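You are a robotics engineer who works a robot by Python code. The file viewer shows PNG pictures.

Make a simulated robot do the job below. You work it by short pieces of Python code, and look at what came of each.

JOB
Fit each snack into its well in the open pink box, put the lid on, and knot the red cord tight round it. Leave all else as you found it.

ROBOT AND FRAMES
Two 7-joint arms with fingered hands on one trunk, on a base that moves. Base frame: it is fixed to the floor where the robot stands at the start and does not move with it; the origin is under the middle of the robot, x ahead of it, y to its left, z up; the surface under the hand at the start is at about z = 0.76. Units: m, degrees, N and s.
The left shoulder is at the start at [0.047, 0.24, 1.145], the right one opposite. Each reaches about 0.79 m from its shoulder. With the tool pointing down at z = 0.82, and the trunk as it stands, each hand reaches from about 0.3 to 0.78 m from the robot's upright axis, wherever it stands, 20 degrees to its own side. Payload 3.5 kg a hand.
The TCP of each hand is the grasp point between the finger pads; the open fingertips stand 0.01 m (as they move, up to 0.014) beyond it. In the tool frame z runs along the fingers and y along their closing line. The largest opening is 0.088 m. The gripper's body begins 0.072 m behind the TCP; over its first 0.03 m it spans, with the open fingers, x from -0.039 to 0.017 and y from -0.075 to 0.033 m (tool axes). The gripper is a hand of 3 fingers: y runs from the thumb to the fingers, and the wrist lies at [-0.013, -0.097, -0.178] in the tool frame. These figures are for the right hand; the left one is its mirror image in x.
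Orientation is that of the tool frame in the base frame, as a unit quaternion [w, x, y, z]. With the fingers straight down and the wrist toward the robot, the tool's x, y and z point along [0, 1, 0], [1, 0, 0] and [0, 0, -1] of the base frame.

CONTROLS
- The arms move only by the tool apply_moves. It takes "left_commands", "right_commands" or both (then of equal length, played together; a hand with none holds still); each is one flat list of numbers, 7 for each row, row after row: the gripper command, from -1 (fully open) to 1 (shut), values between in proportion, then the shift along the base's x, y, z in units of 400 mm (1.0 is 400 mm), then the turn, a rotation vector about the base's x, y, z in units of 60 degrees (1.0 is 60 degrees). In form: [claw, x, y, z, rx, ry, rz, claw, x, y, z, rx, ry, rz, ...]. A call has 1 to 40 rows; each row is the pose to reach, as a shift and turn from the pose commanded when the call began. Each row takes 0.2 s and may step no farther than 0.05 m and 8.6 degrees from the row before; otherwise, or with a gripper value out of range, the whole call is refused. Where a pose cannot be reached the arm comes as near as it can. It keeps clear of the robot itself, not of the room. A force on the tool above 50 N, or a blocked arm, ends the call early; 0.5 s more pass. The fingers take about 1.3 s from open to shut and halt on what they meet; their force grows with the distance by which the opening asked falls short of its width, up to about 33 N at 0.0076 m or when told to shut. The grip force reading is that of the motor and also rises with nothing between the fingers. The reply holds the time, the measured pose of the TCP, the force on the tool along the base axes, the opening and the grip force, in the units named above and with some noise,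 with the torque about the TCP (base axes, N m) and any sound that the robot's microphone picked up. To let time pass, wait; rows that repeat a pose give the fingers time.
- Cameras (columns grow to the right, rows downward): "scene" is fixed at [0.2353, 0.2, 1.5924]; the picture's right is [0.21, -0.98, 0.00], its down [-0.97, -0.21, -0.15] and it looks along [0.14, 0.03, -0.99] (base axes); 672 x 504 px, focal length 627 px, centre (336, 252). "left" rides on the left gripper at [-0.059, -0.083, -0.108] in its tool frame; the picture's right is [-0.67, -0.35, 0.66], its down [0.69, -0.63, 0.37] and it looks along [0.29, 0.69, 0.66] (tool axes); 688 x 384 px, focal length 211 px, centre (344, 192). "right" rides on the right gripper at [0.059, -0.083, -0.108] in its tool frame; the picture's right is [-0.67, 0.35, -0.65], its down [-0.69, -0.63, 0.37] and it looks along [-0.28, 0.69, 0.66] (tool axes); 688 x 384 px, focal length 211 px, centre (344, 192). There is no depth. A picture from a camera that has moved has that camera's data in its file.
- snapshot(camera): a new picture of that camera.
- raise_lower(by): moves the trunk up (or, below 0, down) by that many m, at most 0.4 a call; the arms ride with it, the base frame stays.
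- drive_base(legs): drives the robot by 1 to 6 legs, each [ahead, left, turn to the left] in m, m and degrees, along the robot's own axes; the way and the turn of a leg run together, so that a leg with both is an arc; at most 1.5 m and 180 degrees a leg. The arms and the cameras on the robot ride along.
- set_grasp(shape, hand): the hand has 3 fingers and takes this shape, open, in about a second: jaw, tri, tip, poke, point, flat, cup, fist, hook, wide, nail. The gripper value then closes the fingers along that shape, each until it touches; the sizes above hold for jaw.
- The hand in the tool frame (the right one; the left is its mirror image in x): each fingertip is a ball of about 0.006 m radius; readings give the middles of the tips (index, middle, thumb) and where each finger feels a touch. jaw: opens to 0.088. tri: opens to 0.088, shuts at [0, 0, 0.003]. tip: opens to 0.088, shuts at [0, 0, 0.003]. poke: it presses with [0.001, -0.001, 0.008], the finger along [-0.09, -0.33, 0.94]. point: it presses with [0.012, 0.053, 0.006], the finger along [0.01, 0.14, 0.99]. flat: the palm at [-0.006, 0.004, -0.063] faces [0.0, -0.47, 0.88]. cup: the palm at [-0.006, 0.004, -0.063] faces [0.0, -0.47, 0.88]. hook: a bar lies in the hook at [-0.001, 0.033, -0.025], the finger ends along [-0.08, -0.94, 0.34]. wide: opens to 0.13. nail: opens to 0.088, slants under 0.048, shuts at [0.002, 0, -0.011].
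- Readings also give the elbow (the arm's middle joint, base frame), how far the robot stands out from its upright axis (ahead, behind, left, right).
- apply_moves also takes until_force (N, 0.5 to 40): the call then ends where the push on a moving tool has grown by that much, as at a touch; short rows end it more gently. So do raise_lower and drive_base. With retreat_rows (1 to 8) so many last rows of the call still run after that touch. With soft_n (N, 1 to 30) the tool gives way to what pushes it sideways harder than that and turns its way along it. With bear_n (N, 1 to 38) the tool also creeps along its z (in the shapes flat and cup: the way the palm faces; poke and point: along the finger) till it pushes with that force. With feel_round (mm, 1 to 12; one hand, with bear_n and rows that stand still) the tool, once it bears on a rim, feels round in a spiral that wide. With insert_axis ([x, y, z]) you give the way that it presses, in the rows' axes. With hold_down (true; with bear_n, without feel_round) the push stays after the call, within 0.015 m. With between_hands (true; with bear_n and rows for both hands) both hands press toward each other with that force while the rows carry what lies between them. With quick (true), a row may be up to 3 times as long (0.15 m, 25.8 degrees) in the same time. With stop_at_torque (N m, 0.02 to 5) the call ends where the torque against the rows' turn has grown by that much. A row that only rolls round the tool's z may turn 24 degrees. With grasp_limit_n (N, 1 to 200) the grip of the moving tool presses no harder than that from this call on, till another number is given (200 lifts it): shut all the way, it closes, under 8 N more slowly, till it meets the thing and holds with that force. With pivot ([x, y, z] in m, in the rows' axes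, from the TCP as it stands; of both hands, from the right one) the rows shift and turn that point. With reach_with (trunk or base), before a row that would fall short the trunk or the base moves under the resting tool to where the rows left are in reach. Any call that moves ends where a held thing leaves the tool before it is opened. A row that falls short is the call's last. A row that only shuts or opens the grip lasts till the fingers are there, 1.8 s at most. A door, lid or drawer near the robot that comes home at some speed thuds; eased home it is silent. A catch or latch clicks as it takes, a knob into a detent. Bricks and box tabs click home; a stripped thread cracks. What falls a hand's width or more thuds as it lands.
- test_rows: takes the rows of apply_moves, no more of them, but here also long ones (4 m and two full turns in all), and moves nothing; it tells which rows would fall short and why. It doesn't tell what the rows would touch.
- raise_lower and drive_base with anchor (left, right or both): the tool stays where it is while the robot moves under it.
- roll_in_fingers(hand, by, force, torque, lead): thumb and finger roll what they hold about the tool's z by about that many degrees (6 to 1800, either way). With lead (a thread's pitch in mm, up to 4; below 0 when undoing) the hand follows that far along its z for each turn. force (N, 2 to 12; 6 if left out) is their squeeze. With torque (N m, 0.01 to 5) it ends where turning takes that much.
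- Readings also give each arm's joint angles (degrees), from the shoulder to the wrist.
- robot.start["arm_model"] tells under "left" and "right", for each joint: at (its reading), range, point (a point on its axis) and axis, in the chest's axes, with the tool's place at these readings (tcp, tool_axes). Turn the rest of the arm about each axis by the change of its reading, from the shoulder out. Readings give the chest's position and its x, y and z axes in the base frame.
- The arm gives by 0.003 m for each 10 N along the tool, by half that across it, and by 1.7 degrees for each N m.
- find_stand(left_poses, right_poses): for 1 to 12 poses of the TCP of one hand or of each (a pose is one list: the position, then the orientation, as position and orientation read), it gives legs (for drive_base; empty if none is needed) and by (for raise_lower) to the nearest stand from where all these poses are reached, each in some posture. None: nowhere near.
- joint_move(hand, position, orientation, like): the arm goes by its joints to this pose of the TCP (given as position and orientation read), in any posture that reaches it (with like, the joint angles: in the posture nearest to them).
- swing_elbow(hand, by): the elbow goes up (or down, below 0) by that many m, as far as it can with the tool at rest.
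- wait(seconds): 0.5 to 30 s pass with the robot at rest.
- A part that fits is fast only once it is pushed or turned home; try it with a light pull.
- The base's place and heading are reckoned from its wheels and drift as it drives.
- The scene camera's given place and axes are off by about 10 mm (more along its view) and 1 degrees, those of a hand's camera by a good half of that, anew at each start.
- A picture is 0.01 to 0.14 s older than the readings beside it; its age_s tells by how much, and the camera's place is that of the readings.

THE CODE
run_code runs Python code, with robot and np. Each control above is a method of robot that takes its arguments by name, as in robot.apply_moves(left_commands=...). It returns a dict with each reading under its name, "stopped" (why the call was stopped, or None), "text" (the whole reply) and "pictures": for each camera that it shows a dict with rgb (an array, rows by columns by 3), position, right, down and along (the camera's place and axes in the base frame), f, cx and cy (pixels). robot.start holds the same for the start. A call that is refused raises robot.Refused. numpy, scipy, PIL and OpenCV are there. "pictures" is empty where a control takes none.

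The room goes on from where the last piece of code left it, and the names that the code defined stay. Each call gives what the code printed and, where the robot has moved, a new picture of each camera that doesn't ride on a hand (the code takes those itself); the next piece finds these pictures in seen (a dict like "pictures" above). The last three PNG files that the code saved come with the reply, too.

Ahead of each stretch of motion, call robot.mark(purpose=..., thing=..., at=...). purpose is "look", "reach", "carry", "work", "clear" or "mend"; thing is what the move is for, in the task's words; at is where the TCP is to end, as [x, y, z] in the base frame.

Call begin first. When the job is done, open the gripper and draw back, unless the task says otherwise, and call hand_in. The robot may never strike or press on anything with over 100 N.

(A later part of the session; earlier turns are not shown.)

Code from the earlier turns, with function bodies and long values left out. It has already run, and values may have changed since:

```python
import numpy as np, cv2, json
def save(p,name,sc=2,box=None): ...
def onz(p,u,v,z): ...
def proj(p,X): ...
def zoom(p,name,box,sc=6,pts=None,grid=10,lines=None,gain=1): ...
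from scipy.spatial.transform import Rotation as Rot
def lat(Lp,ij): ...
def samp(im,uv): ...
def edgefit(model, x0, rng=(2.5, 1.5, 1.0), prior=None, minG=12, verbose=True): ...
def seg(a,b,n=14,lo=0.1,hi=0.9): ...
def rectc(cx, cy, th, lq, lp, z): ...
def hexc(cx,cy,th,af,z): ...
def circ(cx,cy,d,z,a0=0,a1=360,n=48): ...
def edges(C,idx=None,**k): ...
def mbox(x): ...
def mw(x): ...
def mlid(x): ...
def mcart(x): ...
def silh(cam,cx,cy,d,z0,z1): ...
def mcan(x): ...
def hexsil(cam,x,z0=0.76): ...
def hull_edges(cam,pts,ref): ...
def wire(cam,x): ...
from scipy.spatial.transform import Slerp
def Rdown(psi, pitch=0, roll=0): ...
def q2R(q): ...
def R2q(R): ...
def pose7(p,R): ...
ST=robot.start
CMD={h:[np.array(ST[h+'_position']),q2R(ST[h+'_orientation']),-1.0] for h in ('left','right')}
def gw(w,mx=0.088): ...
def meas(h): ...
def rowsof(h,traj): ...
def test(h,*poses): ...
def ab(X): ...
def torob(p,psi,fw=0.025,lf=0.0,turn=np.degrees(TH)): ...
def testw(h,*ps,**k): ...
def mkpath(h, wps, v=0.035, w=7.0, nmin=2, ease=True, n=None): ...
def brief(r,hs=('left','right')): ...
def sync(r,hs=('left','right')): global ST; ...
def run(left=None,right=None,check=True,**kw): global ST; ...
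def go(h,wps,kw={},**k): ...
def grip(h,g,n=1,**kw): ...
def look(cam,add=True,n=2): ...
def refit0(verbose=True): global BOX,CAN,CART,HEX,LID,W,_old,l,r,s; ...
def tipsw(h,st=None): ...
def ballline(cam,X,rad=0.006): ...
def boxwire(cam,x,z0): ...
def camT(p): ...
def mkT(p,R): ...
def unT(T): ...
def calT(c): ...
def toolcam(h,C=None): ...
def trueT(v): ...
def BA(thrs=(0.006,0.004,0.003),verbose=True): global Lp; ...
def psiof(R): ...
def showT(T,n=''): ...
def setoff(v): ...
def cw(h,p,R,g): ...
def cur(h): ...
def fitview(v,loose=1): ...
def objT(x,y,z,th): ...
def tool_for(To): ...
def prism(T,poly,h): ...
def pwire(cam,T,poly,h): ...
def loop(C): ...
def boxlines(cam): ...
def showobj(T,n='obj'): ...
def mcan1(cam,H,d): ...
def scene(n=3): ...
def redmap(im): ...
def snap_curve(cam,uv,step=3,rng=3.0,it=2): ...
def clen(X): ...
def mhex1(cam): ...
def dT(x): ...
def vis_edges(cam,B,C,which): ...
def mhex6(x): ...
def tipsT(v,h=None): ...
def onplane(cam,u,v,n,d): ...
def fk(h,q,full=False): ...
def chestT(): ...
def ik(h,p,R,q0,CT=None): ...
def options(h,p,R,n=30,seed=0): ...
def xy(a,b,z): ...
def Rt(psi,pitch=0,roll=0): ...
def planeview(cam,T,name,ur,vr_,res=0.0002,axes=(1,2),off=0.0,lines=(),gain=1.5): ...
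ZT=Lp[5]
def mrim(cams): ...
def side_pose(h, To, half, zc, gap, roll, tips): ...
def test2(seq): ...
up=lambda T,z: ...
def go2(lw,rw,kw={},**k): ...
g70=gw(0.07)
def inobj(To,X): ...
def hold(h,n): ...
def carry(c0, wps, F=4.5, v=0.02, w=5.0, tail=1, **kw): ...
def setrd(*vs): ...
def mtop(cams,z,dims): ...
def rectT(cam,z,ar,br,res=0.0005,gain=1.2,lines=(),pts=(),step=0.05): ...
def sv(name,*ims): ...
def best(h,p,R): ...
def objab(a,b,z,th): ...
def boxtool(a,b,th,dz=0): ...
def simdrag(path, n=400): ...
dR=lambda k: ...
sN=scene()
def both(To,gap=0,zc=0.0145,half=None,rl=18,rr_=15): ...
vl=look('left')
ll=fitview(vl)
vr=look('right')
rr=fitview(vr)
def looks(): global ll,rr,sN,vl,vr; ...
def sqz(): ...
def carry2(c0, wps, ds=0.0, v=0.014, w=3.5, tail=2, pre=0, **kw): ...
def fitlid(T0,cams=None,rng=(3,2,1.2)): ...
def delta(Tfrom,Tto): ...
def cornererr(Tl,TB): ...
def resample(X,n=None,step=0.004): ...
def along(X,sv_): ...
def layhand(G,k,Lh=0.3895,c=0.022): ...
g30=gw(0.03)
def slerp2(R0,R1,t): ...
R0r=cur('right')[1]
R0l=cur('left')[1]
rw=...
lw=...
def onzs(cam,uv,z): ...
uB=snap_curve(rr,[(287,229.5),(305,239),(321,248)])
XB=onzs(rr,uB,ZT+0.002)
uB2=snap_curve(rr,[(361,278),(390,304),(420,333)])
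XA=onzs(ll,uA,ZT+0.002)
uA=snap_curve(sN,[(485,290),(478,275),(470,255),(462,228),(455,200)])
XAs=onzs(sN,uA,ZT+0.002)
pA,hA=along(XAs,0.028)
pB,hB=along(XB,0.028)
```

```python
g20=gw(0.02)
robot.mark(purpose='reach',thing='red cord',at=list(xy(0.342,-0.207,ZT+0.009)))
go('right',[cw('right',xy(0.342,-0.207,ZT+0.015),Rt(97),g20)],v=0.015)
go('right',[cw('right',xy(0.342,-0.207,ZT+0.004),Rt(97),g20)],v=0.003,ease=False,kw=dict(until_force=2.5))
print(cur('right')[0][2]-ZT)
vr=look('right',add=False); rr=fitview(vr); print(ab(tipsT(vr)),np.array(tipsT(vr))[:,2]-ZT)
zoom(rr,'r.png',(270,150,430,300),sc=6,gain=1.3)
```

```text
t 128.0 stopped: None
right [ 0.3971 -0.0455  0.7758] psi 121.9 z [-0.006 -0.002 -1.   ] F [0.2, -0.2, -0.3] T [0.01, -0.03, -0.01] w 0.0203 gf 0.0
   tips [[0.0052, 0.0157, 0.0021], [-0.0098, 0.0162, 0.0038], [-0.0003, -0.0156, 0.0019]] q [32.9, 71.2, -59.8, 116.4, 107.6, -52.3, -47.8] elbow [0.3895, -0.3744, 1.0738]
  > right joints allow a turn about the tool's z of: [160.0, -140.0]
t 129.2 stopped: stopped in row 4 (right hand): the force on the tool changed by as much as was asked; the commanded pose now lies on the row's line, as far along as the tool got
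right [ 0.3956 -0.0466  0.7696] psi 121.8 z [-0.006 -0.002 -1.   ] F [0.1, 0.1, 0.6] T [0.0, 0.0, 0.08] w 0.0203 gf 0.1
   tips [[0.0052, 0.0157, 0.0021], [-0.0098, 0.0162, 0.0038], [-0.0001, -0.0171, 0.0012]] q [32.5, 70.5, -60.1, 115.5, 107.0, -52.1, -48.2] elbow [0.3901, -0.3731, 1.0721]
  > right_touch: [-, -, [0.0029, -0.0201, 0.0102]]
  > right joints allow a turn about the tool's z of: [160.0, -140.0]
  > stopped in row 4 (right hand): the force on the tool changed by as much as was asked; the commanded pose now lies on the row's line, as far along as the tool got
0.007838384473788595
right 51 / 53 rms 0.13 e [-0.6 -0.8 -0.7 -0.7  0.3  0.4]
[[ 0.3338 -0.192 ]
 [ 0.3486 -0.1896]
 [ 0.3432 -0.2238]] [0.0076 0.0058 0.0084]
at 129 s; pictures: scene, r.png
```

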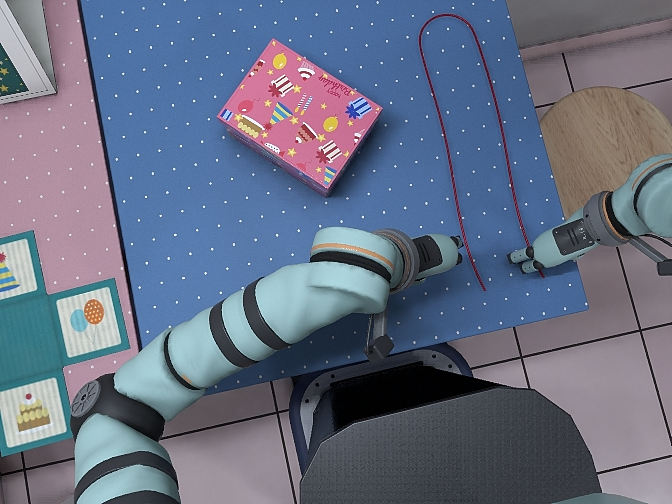

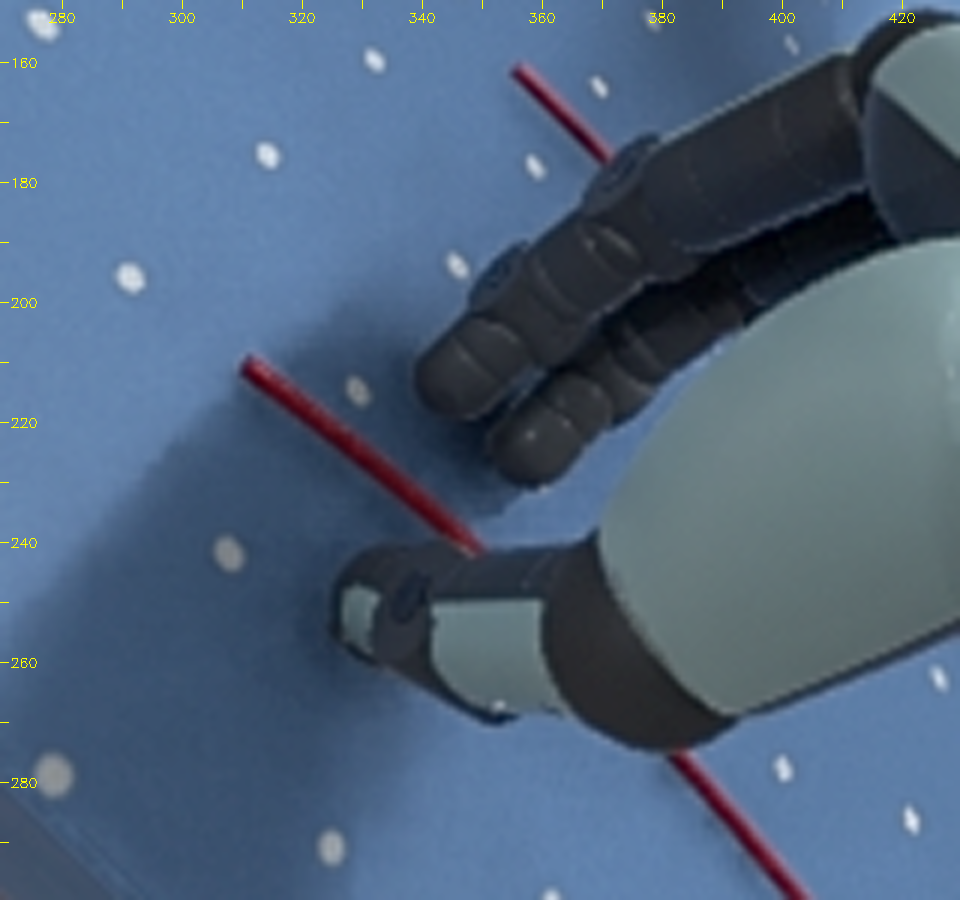

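```python
setoff(vr)
robot.mark(purpose='reach',thing='red cord',at=list(xy(0.342,-0.207,ZT+0.008)))
r=grip('right',1.0,n=2,bear_n=2.0,grasp_limit_n=20)
vr=look('right',add=False); rr=fitview(vr); print(ab(tipsT(vr)),np.array(tipsT(vr))[:,2]-ZT)
zoom(rr,'r.png',(270,150,430,300),sc=6,gain=1.3)
vl=look('left',add=False); ll=fitview(vl); zoom(ll,'l.png',(320,105,410,175),sc=10,gain=1.3)
```

```text
off right [0.5782 0.6408 0.6904] [ 0.0499 -0.1092  0.0741]
t 130.3 stopped: None
right [ 0.397  -0.0458  0.7716] psi 121.8 z [-0.005 -0.004 -1.   ] F [0.2, -1.4, 3.2] T [-0.07, -0.03, -0.01] w 0.0 gf 11.1
   tips [[0.0048, 0.0024, 0.0036], [-0.0094, 0.0043, 0.0047], [-0.0003, -0.0071, 0.0028]] q [32.6, 70.5, -60.1, 115.6, 107.1, -52.1, -48.1] elbow [0.3855, -0.3733, 1.068]
  > left_mean force: [-0.21, -0.13, 0.2]
  > right_mean force: [0.3, -1.23, 2.61]
  > right_touch: [-, -, [0.0031, -0.0094, 0.01]]
  > right joints allow a turn about the tool's z of: [160.0, -140.0]
right 58 / 58 rms 0.13 e [-0.5 -1.  -1.  -1.   0.2 -0. ]
[[ 0.3356 -0.2051]
 [ 0.3494 -0.2014]
 [ 0.3418 -0.2139]] [0.0062 0.005  0.0069]
left 92 / 100 rms 0.14 e [-0.6  1.1  0.9  1.9  0.9  1.7]
at 131 s; pictures: scene, r.png, l.png
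```

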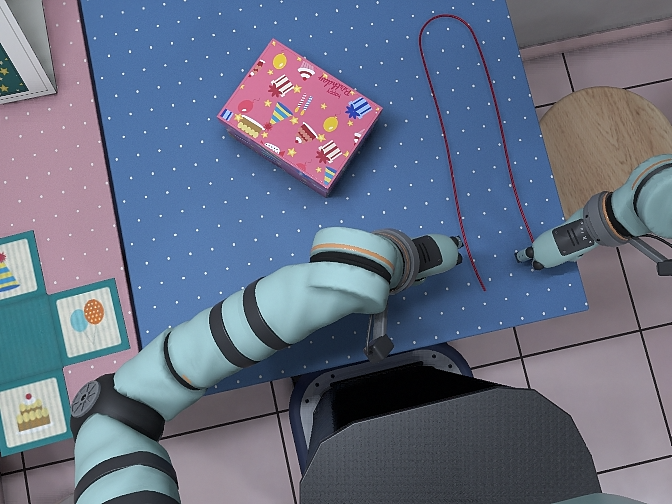

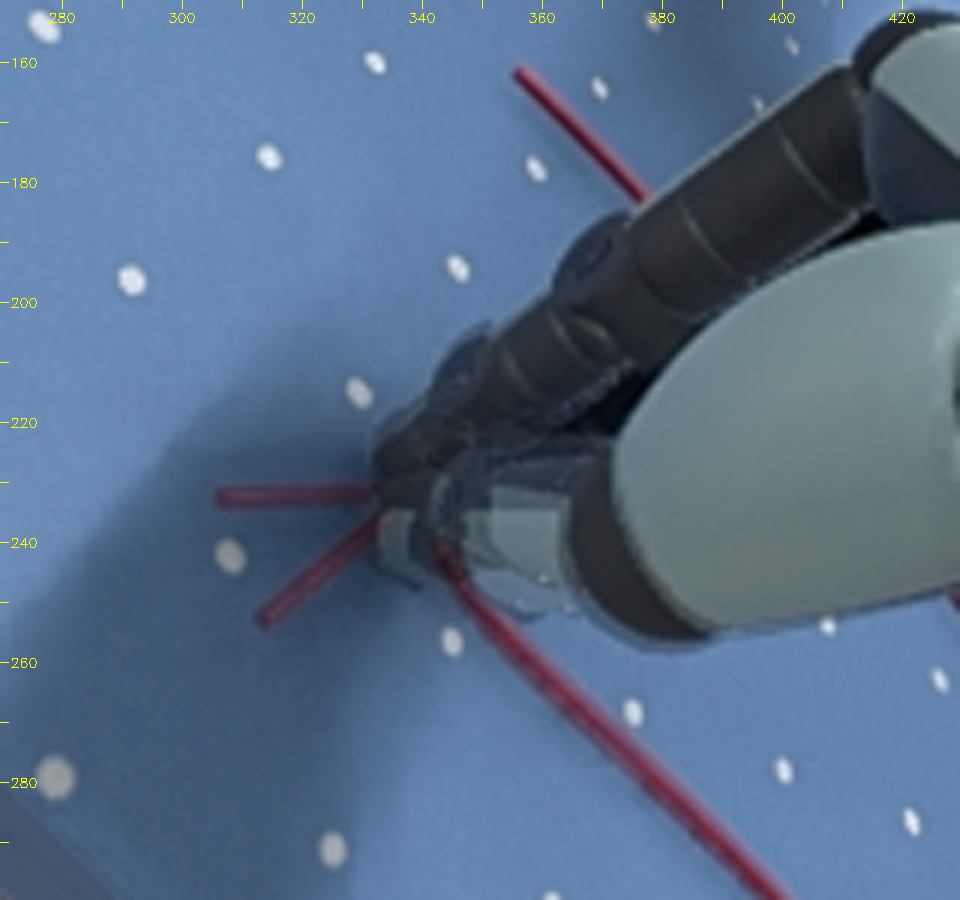

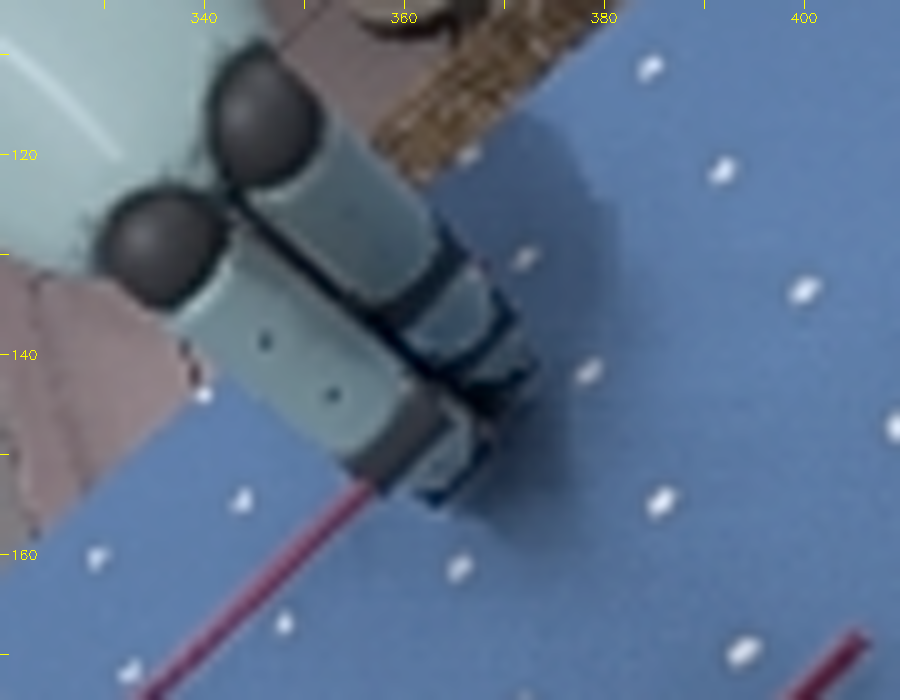

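```python
rq=robot.snapshot(camera='right'); print(rq['text'][:1500])
vr=look('right',add=False); rr=fitview(vr); print(ab(tipsT(vr)),np.array(tipsT(vr))[:,2]-ZT)
zoom(rr,'r.png',(290,190,410,300),sc=8,gain=1.5)
```

```text
taken
right 58 / 59 rms 0.14 e [-0.6 -0.8 -0.8 -0.8 -0.   0.1]
[[ 0.3356 -0.205 ]
 [ 0.3494 -0.2013]
 [ 0.3418 -0.2138]] [0.0059 0.0047 0.0066]
at 131 s; pictures: r.png
```

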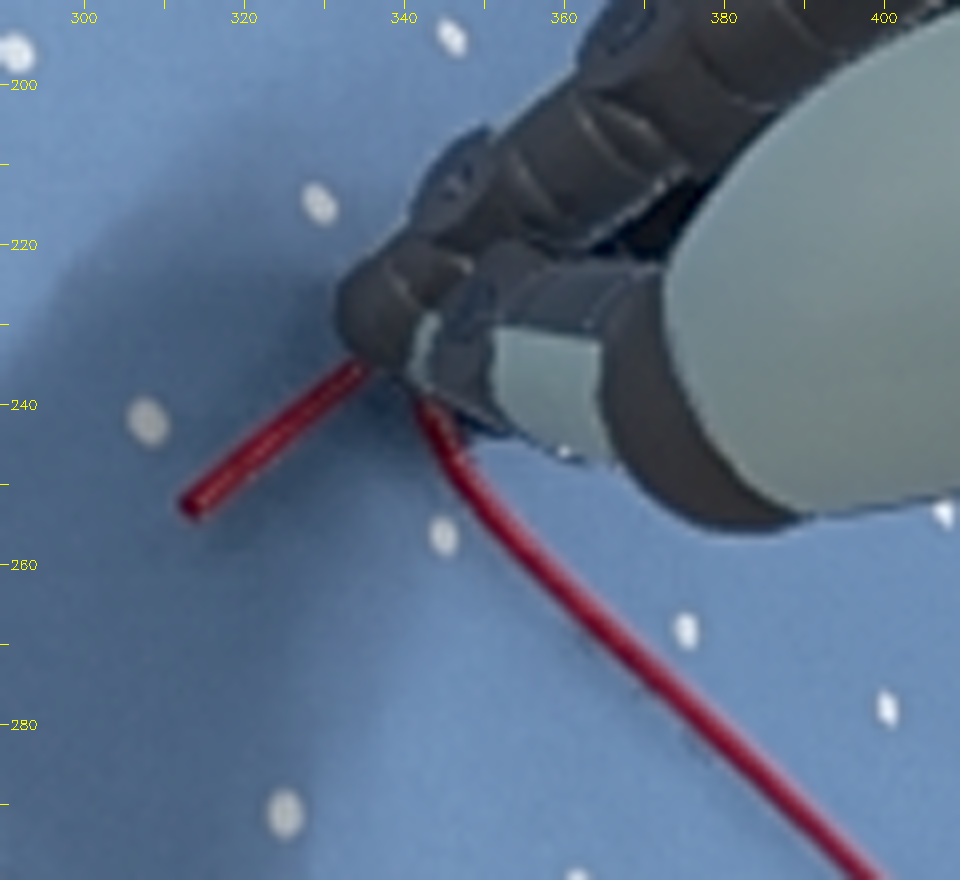

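```python
setoff(vr); setoff(vl)
robot.mark(purpose='reach',thing='red cord',at=list(xy(0.3414,-0.1254,ZT+0.009)))
rw=[cw('right',xy(0.346,-0.212,ZT+0.035),Rt(95),1.0),cw('right',xy(0.385,-0.245,ZT+0.09),Rt(85),1.0)]
lw=[cw('left',xy(0.345,-0.105,ZT+0.055),Rt(-81),g20),cw('left',xy(0.3414,-0.1254,ZT+0.018),Rt(-81),g20)]
go2(lw,rw,v=0.022)
looks(); setoff(vl); setoff(vr)
print(ab(tipsT(vl)),np.array(tipsT(vl))[:,2]-ZT)
save(rr,'r.png'); save(ll,'l.png')
```

```text
off right [-1.1701 -0.1821 -1.5123] [ 0.1552 -0.079   0.0968]
off left [-1.5764 -0.9672 -0.6457] [-0.394   0.5344  0.0965]
t 132.9 stopped: None
left [0.3633 0.0295 0.7794] psi -56.1 z [ 0.002  0.001 -1.   ] F [0.2, 0.4, 0.8] T [0.01, -0.02, 0.0] w 0.0202 gf 0.0
   tips [[-0.0052, 0.0165, 0.0036], [0.009, 0.0152, 0.0031], [-0.0001, -0.017, 0.0019]] q [37.5, 8.6, -58.9, 98.6, 58.4, -78.8, 14.2] elbow [0.1164, 0.3199, 0.9164]
right [ 0.4511 -0.0634  0.8496] psi 109.6 z [ 0.001 -0.006 -1.   ] F [0.3, 0.1, -0.1] T [0.0, 0.0, 0.0] w 0.0 gf 19.5
   tips [[0.0053, -0.002, 0.0018], [-0.0088, 0.0002, 0.0015], [-0.001, 0.002, 0.0002]] q [36.4, 82.4, -53.4, 119.1, 117.3, -51.6, -40.5] elbow [0.386, -0.3996, 1.134]
  > left joints allow a turn about the tool's z of: [110.0, -50.0]
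  > right joints allow a turn about the tool's z of: [120.0, -220.0]
left 61 / 62 rms 0.23 e [ 0.2 -0.3  0.3  2.2 -0.   1.8]
right 95 / 99 rms 0.14 e [-1.1 -0.2 -3.  -1.  -0.3  0.4]
off left [-1.6835  0.8309  0.7659] [-0.4178  0.4318  0.0869]
off right [-2.5559 -0.9864 -1.892 ] [-0.2133 -0.1144 -0.0003]
[[ 0.3395 -0.1408]
 [ 0.3533 -0.1373]
 [ 0.3393 -0.1069]] [0.0158 0.0163 0.0175]
at 133 s; pictures: scene, r.png, l.png
```

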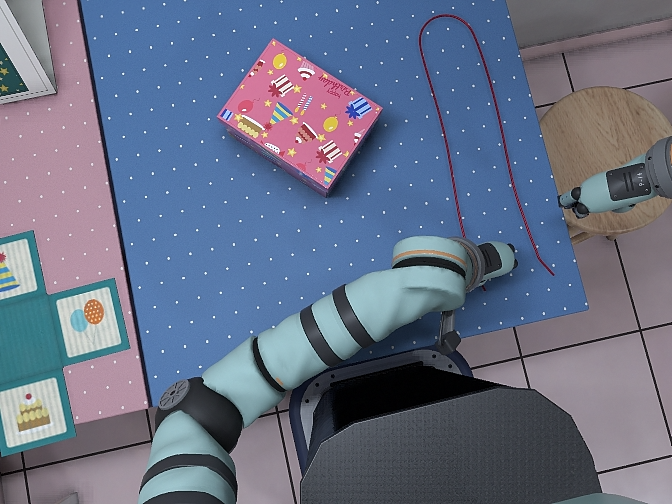

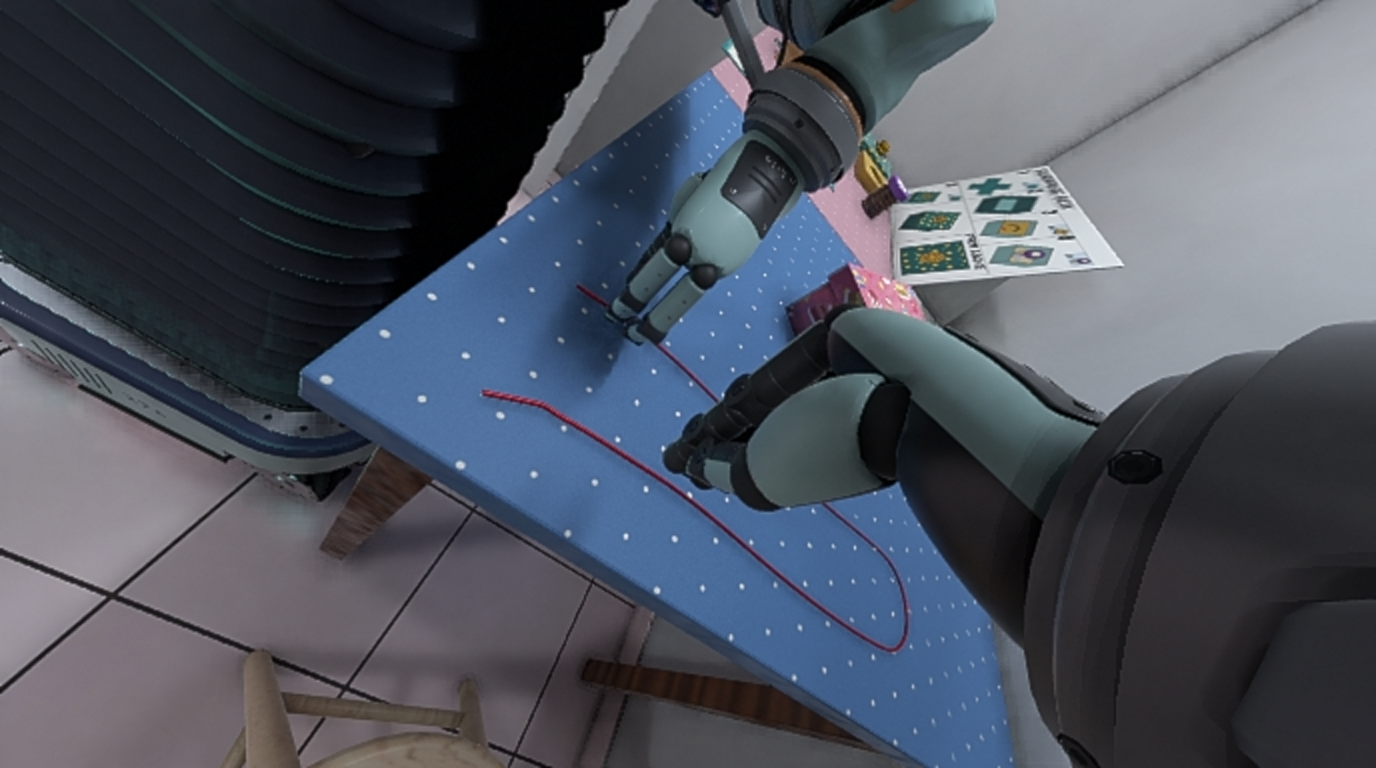

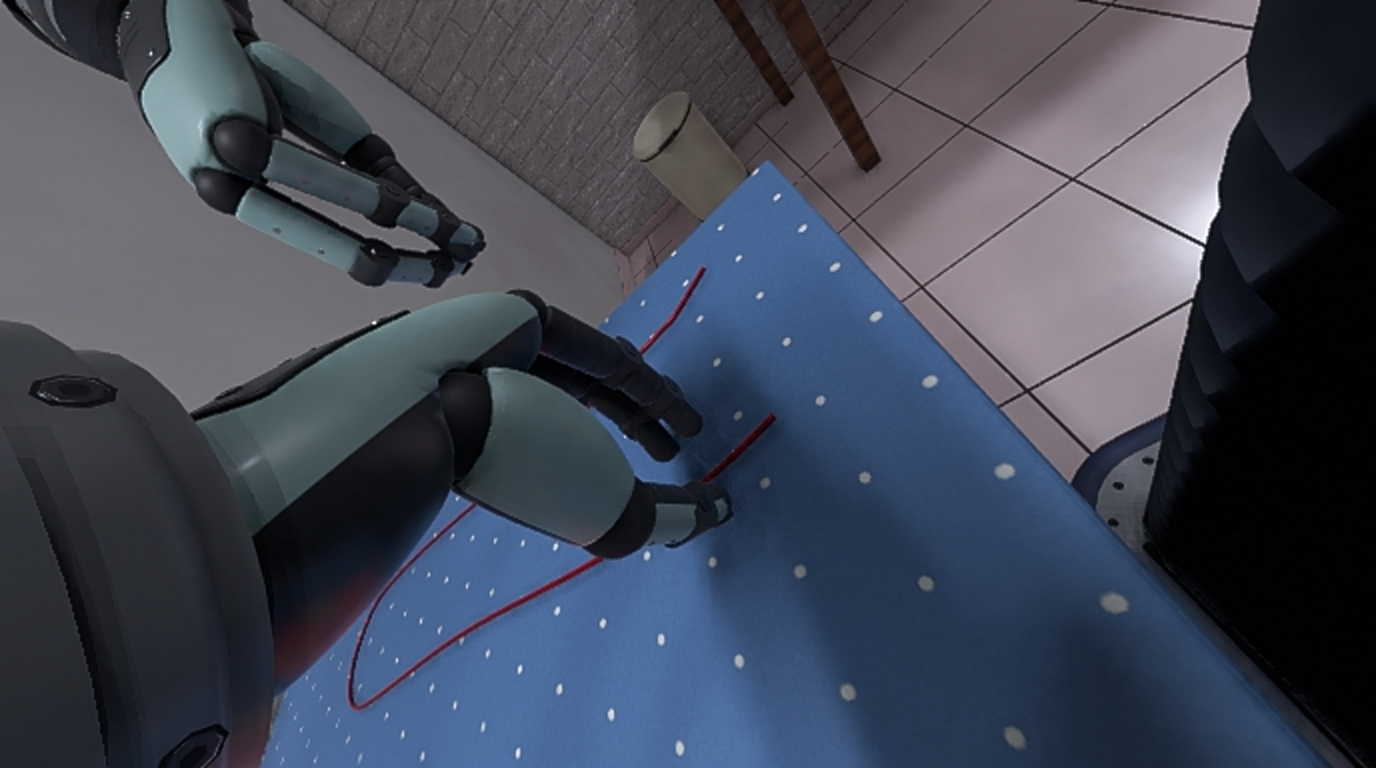

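```python
robot.mark(purpose='reach',thing='red cord',at=list(xy(0.3414,-0.1254,ZT+0.009)))
r=robot.set_grasp(shape='tip',hand='left'); ST=r; brief(r,('left',))
CMD['left'][2]=-1.0
g12=gw(0.012)
go('left',[cw('left',xy(0.3414,-0.1254,ZT+0.015),Rt(-81),g12)],n=4)
looks(); setoff(vl); print(ab(tipsT(vl)),np.array(tipsT(vl))[:,2]-ZT)
zoom(ll,'l.png',(270,150,430,300),sc=6,gain=1.5); zoom(rr,'r.png',(270,110,390,200),sc=8,gain=1.4)
```

```text
t 133.9 stopped: None
left [0.3634 0.0297 0.7795] psi -56.1 z [ 0.002  0.001 -1.   ] F [-0.1, -0.1, -0.7] T [0.01, -0.03, 0.0] w 0.0805 gf 0.0
   tips [[-0.0012, 0.0465, 0.0025], [0.0089, -0.0023, -0.0364], [0.0004, -0.049, 0.0022]] q [37.5, 8.6, -58.9, 98.7, 58.4, -78.9, 14.2] elbow [0.117, 0.3227, 0.9183]
t 135.7 stopped: None
left [0.3611 0.0283 0.7731] psi -56.1 z [ 0.002  0.001 -1.   ] F [0.4, 0.2, 0.2] T [0.05, 0.01, -0.02] w 0.0191 gf 0.1
   tips [[0.0003, 0.0175, 0.0038], [0.0079, -0.0024, -0.0399], [-0.0003, -0.0147, 0.0041]] q [37.1, 8.3, -59.3, 97.8, 57.5, -77.9, 13.7] elbow [0.1158, 0.3156, 0.9139]
  > left joints allow a turn about the tool's z of: [110.0, -50.0]
left 58 / 59 rms 0.20 e [-0.5  0.8 -1.   1.2 -0.2  1.3]
right 98 / 102 rms 0.14 e [-1.1 -0.1 -3.  -0.3 -0.3  0.4]
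off left [-2.6035  0.033  -0.3007] [-0.4456  0.2884  0.1276]
[[ 0.3433 -0.143 ]
 [ 0.3476 -0.1221]
 [ 0.3376 -0.1113]] [0.0102 0.0538 0.0098]
at 137 s; pictures: scene, l.png, r.png
```

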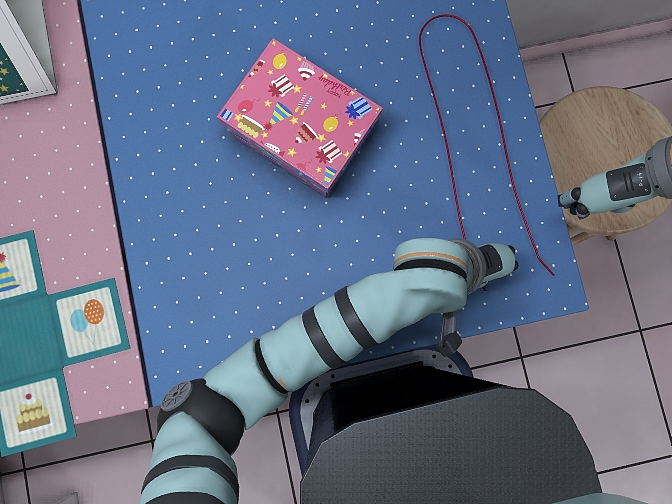

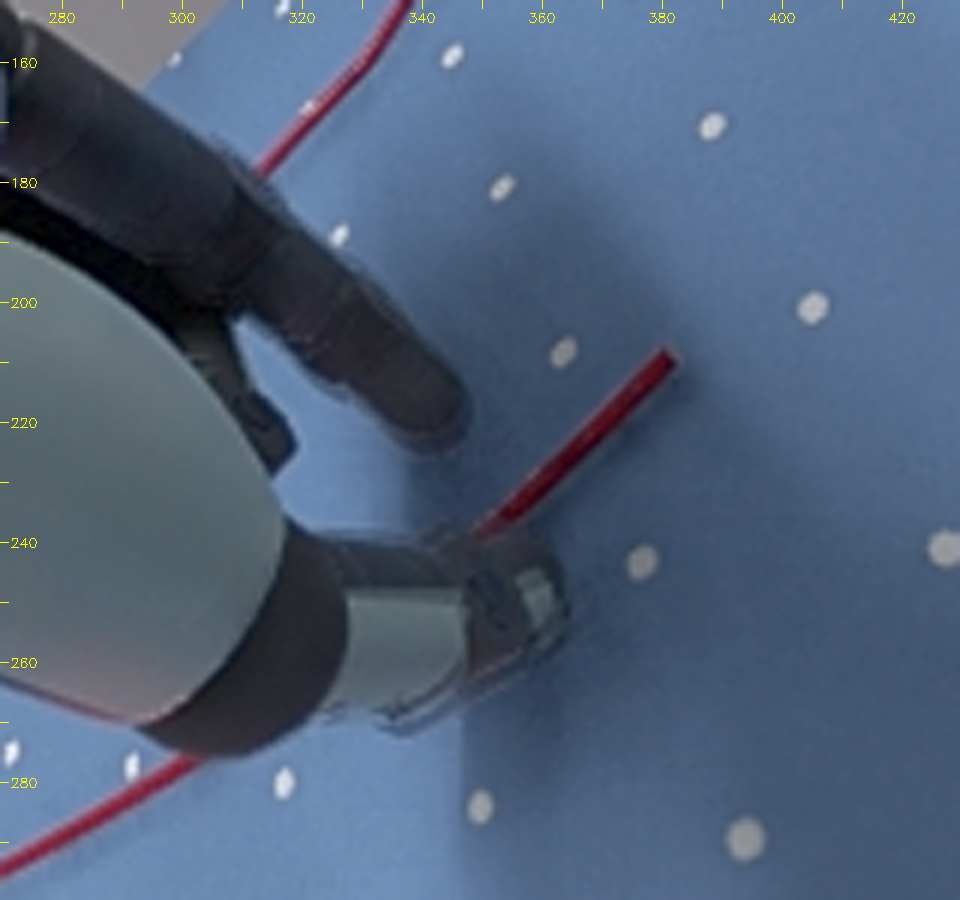

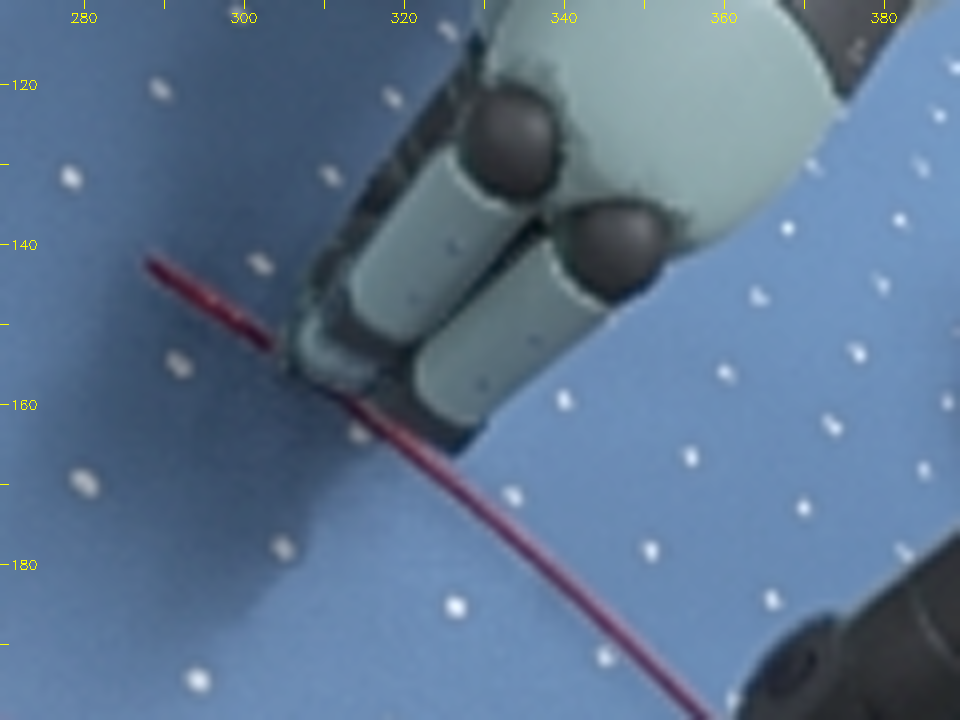

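```python
robot.mark(purpose='reach',thing='red cord',at=list(xy(0.3414,-0.1254,ZT+0.009)))
go('left',[cw('left',xy(0.3414,-0.1250,ZT+0.004),Rt(-81),g12)],v=0.003,ease=False,kw=dict(until_force=3))
r=grip('left',1.0,n=4,bear_n=3.0,grasp_limit_n=6)
import time; time.sleep(0.5)
vl=look('left',add=False); ll=fitview(vl); print(ab(tipsT(vl)),np.array(tipsT(vl))[:,2]-ZT)
zoom(ll,'l.png',(290,190,410,300),sc=8,gain=1.6)
```

```text
t 138.5 stopped: stopped in row 3 (left hand): the force on the tool changed by as much as was asked; the commanded pose now lies on the row's line, as far along as the tool got
left [0.3629 0.0284 0.771 ] psi -56.1 z [ 0.004 -0.001 -1.   ] F [-0.3, 0.1, 1.6] T [-0.06, -0.02, 0.02] w 0.0107 gf 0.2
   tips [[-0.0002, 0.012, 0.0043], [0.0073, -0.0023, -0.0404], [0.0002, -0.0128, 0.0039]] q [37.0, 8.3, -59.4, 97.1, 57.4, -77.0, 13.0] elbow [0.112, 0.3182, 0.9153]
  > left_touch: [[-0.0032, 0.0141, 0.0093], -, -]
  > left joints allow a turn about the tool's z of: [110.0, -50.0]
  > stopped in row 3 (left hand): the force on the tool changed by as much as was asked; the commanded pose now lies on the row's line, as far along as the tool got
t 140.1 stopped: None
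left [0.3628 0.028  0.7707] psi -56.1 z [ 0.002  0.001 -1.   ] F [-0.8, -1.4, 3.2] T [-0.02, 0.02, 0.01] w 0.0001 gf 5.7
   tips [[-0.0018, 0.0012, 0.0033], [0.0073, -0.0032, -0.0448], [-0.0007, -0.0053, 0.0027]] q [37.0, 8.2, -59.4, 97.0, 57.3, -77.0, 13.0] elbow [0.112, 0.3182, 0.9153]
  > left_mean force: [-0.16, 0.05, 1.89]
  > right_mean force: [-0.09, 0.05, 0.45]
  > left joints allow a turn about the tool's z of: [110.0, -50.0]
left 59 / 60 rms 0.22 e [-0.3  1.3  0.5  1.   0.2  1.8]
[[ 0.3397 -0.1273]
 [ 0.3479 -0.1214]
 [ 0.3397 -0.1207]] [0.007  0.0551 0.0076]
at 141 s; pictures: scene, l.png
```

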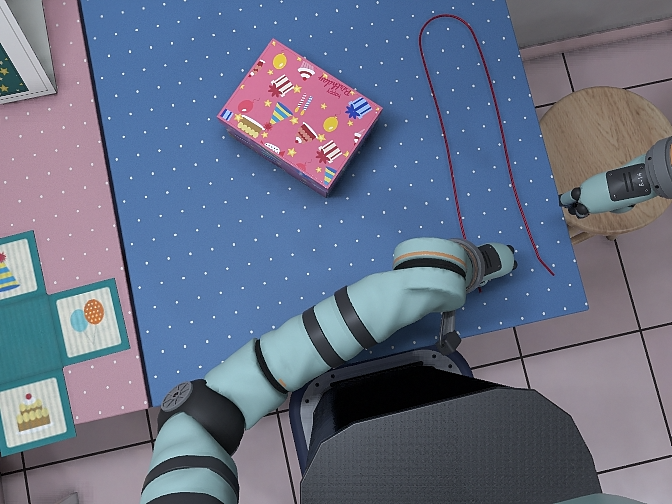

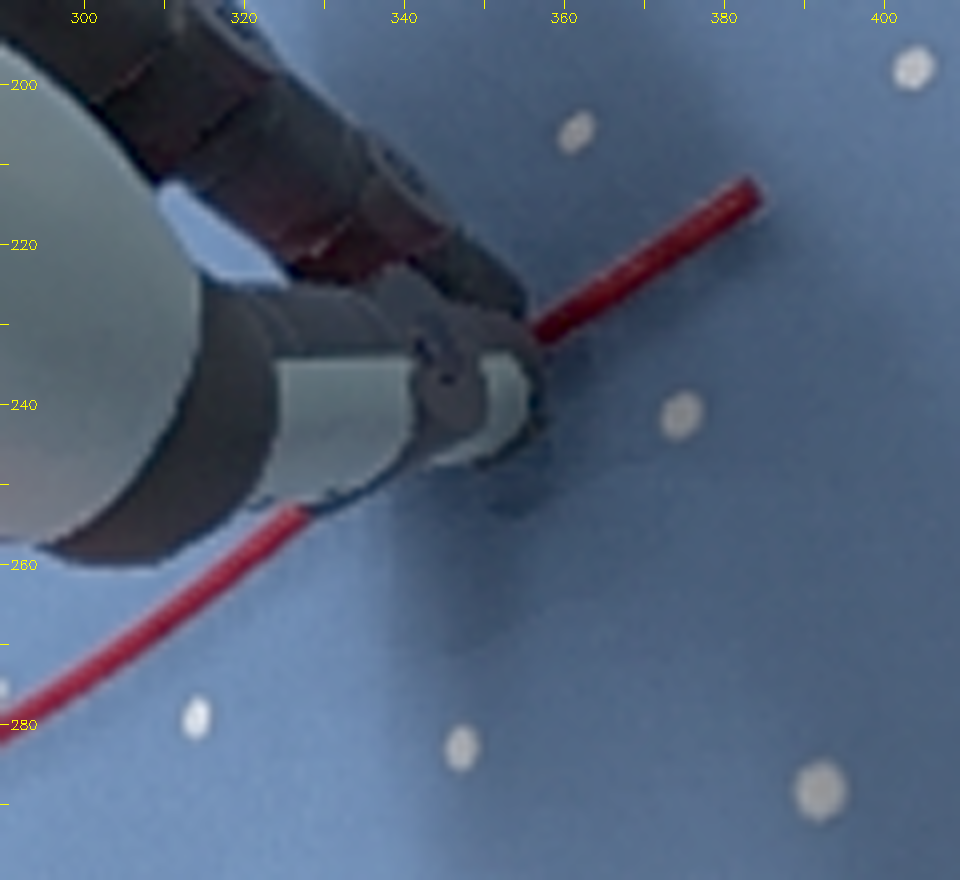

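```python
setoff(vl)
p,R=cur('left')
robot.mark(purpose='carry',thing='red cord',at=list(p+[0,0,0.02]))
go('left',[cw('left',p+[0,0,0.02],R,1.0)],v=0.006)
time.sleep(0.4)
vl=look('left',add=False); ll=fitview(vl); print(ab(tipsT(vl)),np.array(tipsT(vl))[:,2]-ZT)
zoom(ll,'l.png',(290,190,410,300),sc=8,gain=1.6)
vr=look('right',add=False); rr=fitview(vr);zoom(rr,'r.png',(270,110,390,200),sc=8,gain=1.4)
```

```text
off left [-0.1753 -0.1206  0.2853] [-0.072  -0.0068 -0.2813]
t 143.5 stopped: None
left [0.3635 0.029  0.79  ] psi -56.1 z [ 0.002  0.001 -1.   ] F [-0.5, -0.1, 0.4] T [0.01, -0.01, 0.02] w 0.0001 gf 6.1
   tips [[-0.0007, 0.0022, 0.0026], [0.0065, -0.0041, -0.0406], [0.0004, -0.005, 0.003]] q [38.4, 8.4, -58.6, 99.7, 59.2, -80.7, 16.1] elbow [0.1221, 0.3192, 0.9174]
  > left joints allow a turn about the tool's z of: [110.0, -50.0]
left 67 / 68 rms 0.21 e [-0.8  1.1 -0.4  0.2  1.8  0.5]
[[ 0.3414 -0.1285]
 [ 0.3475 -0.1211]
 [ 0.3414 -0.1212]] [0.0273 0.0705 0.0269]
right 100 / 104 rms 0.14 e [-1.1 -0.1 -3.  -0.3 -0.4  0.4]
at 146 s; pictures: scene, l.png, r.png
```

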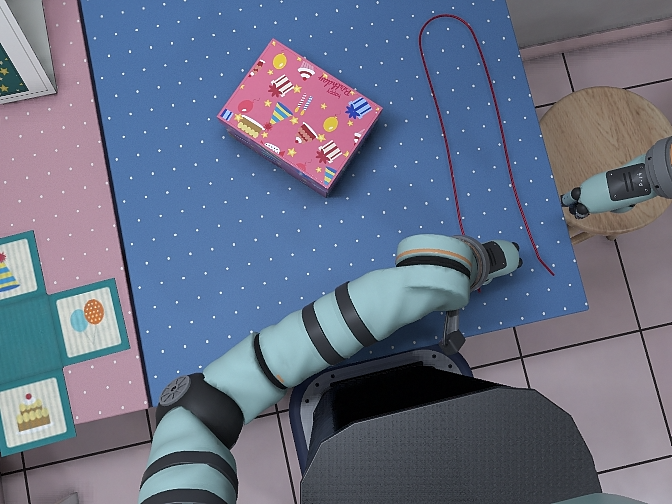

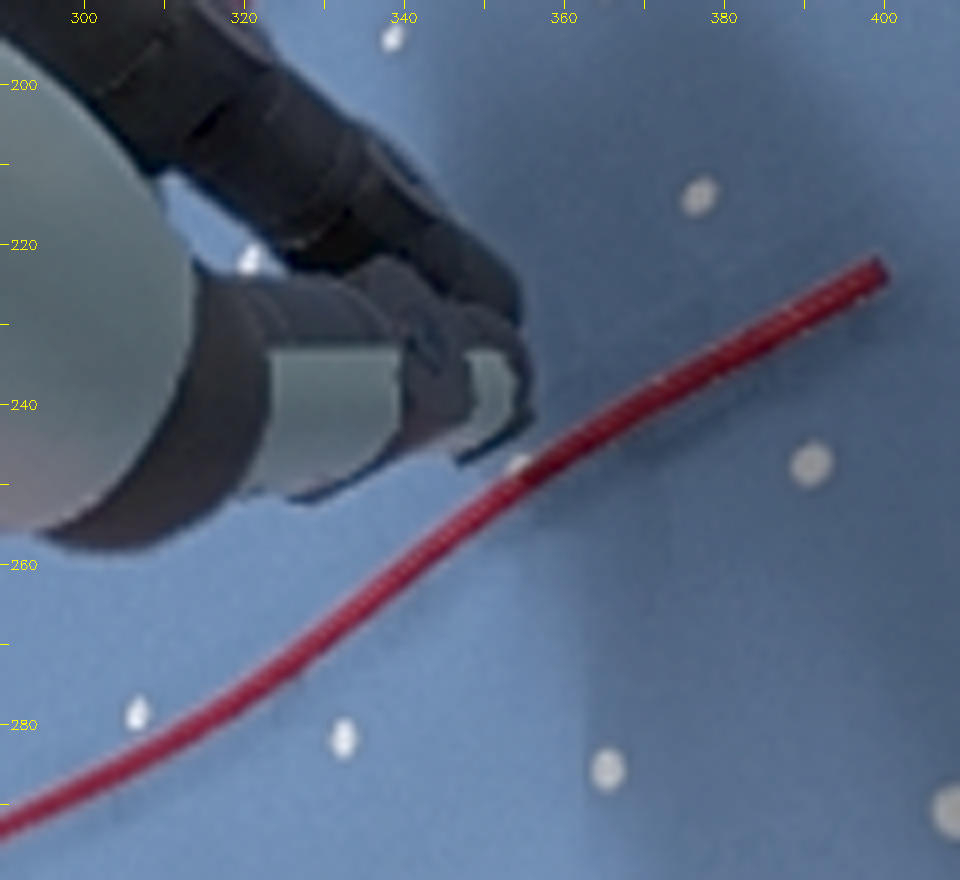

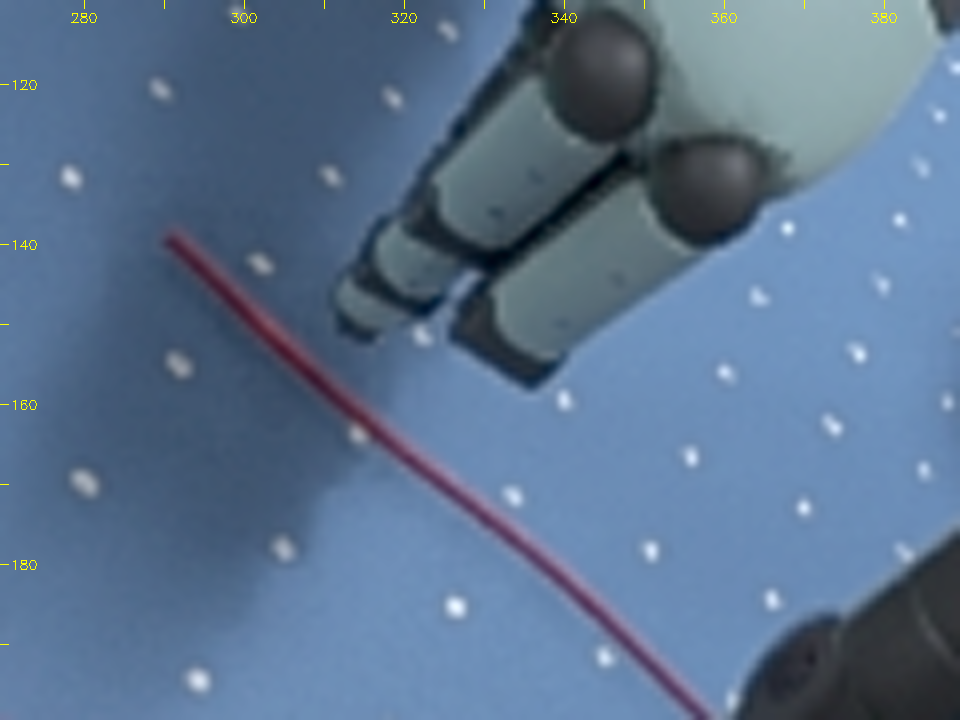

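```python
def circ(cam,C,r=0.006,n=24):
    d=C-cam['position']; d/=np.linalg.norm(d); e1=np.cross(d,[0,0,1.]); e1/=np.linalg.norm(e1); e2=np.cross(d,e1)
    t=np.linspace(0,2*np.pi,n); return proj(cam,C+r*(np.outer(np.cos(t),e1)+np.outer(np.sin(t),e2)))
vl=look('left',add=False,n=6); ll=fitview(vl); vr=look('right',add=False,n=6); rr=fitview(vr)
tl_=np.array(tipsT(vl)); tr_=np.array(tipsT(vr))
zoom(ll,'l.png',(315,205,375,260),sc=14,gain=2.0,lines=[circ(ll,tl_[0]),circ(ll,tl_[2])])
zoom(rr,'r.png',(315,200,385,260),sc=14,gain=2.0,lines=[circ(rr,c) for c in tr_])
u=proj(ll,tr_).mean(0).astype(int); print(u)
zoom(ll,'lr.png',(u[0]-45,u[1]-35,u[0]+25,u[1]+25),sc=14,gain=1.6,lines=[circ(ll,c) for c in tr_])
print(robot.start['text'][:3000])
```

```text
left 69 / 70 rms 0.20 e [-0.8  1.1 -0.5  0.3  1.8  0.4]
right 101 / 105 rms 0.13 e [-1.1 -0.1 -3.  -0.4 -0.3  0.4]
[241 131]
t: 0.0
left_position: [0.3778, 0.4164, 0.9324]
left_orientation: [0.0, 0.708, 0.706, -0.001]
left_force: [-0.4, 0.0, 0.4]
left_torque: [0.0, -0.01, 0.0]
left_gripper_width: 0.0879
left_finger_force: 0.0
left_shape: jaw
left_fingertips: [[-0.0046, 0.0491, 0.0027], [0.0094, 0.0496, 0.0031], [0.0001, -0.05, 0.0008]]
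left_joint angles: [-15.7, 70.8, 25.3, 130.5, 84.2, -81.1, 51.6]
left_elbow: [0.0116, 0.5284, 1.057]
right_position: [0.3397, 0.047, 0.9278]
right_orientation: [0.0, 0.707, 0.707, -0.001]
right_force: [-0.5, 0.0, 0.2]
right_torque: [-0.02, 0.0, 0.0]
right_gripper_width: 0.0873
right_finger_force: 0.1
right_shape: jaw
right_fingertips: [[0.0055, 0.0491, 0.0023], [-0.009, 0.0498, 0.0031], [0.0001, -0.0498, 0.0013]]
right_joint angles: [126.7, 18.8, -105.4, 125.7, -140.1, 87.5, -65.2]
right_elbow: [0.338, -0.1593, 1.2944]
trunk travel left (down, up): [-0.225, 0.23]
robot x, y, heading: [0.0008, 0.0034, -0.0]
stands out: [0.441, 0.23, 0.603, 0.3]
chest position: [0.0128, 0.002, 1.1481]
chest axes: [[0.9899, -0.0003, -0.1418], [0.0, 1.0, -0.0019], [0.1418, 0.0019, 0.9899]]
at 151 s; pictures: l.png, r.png, lr.png
```

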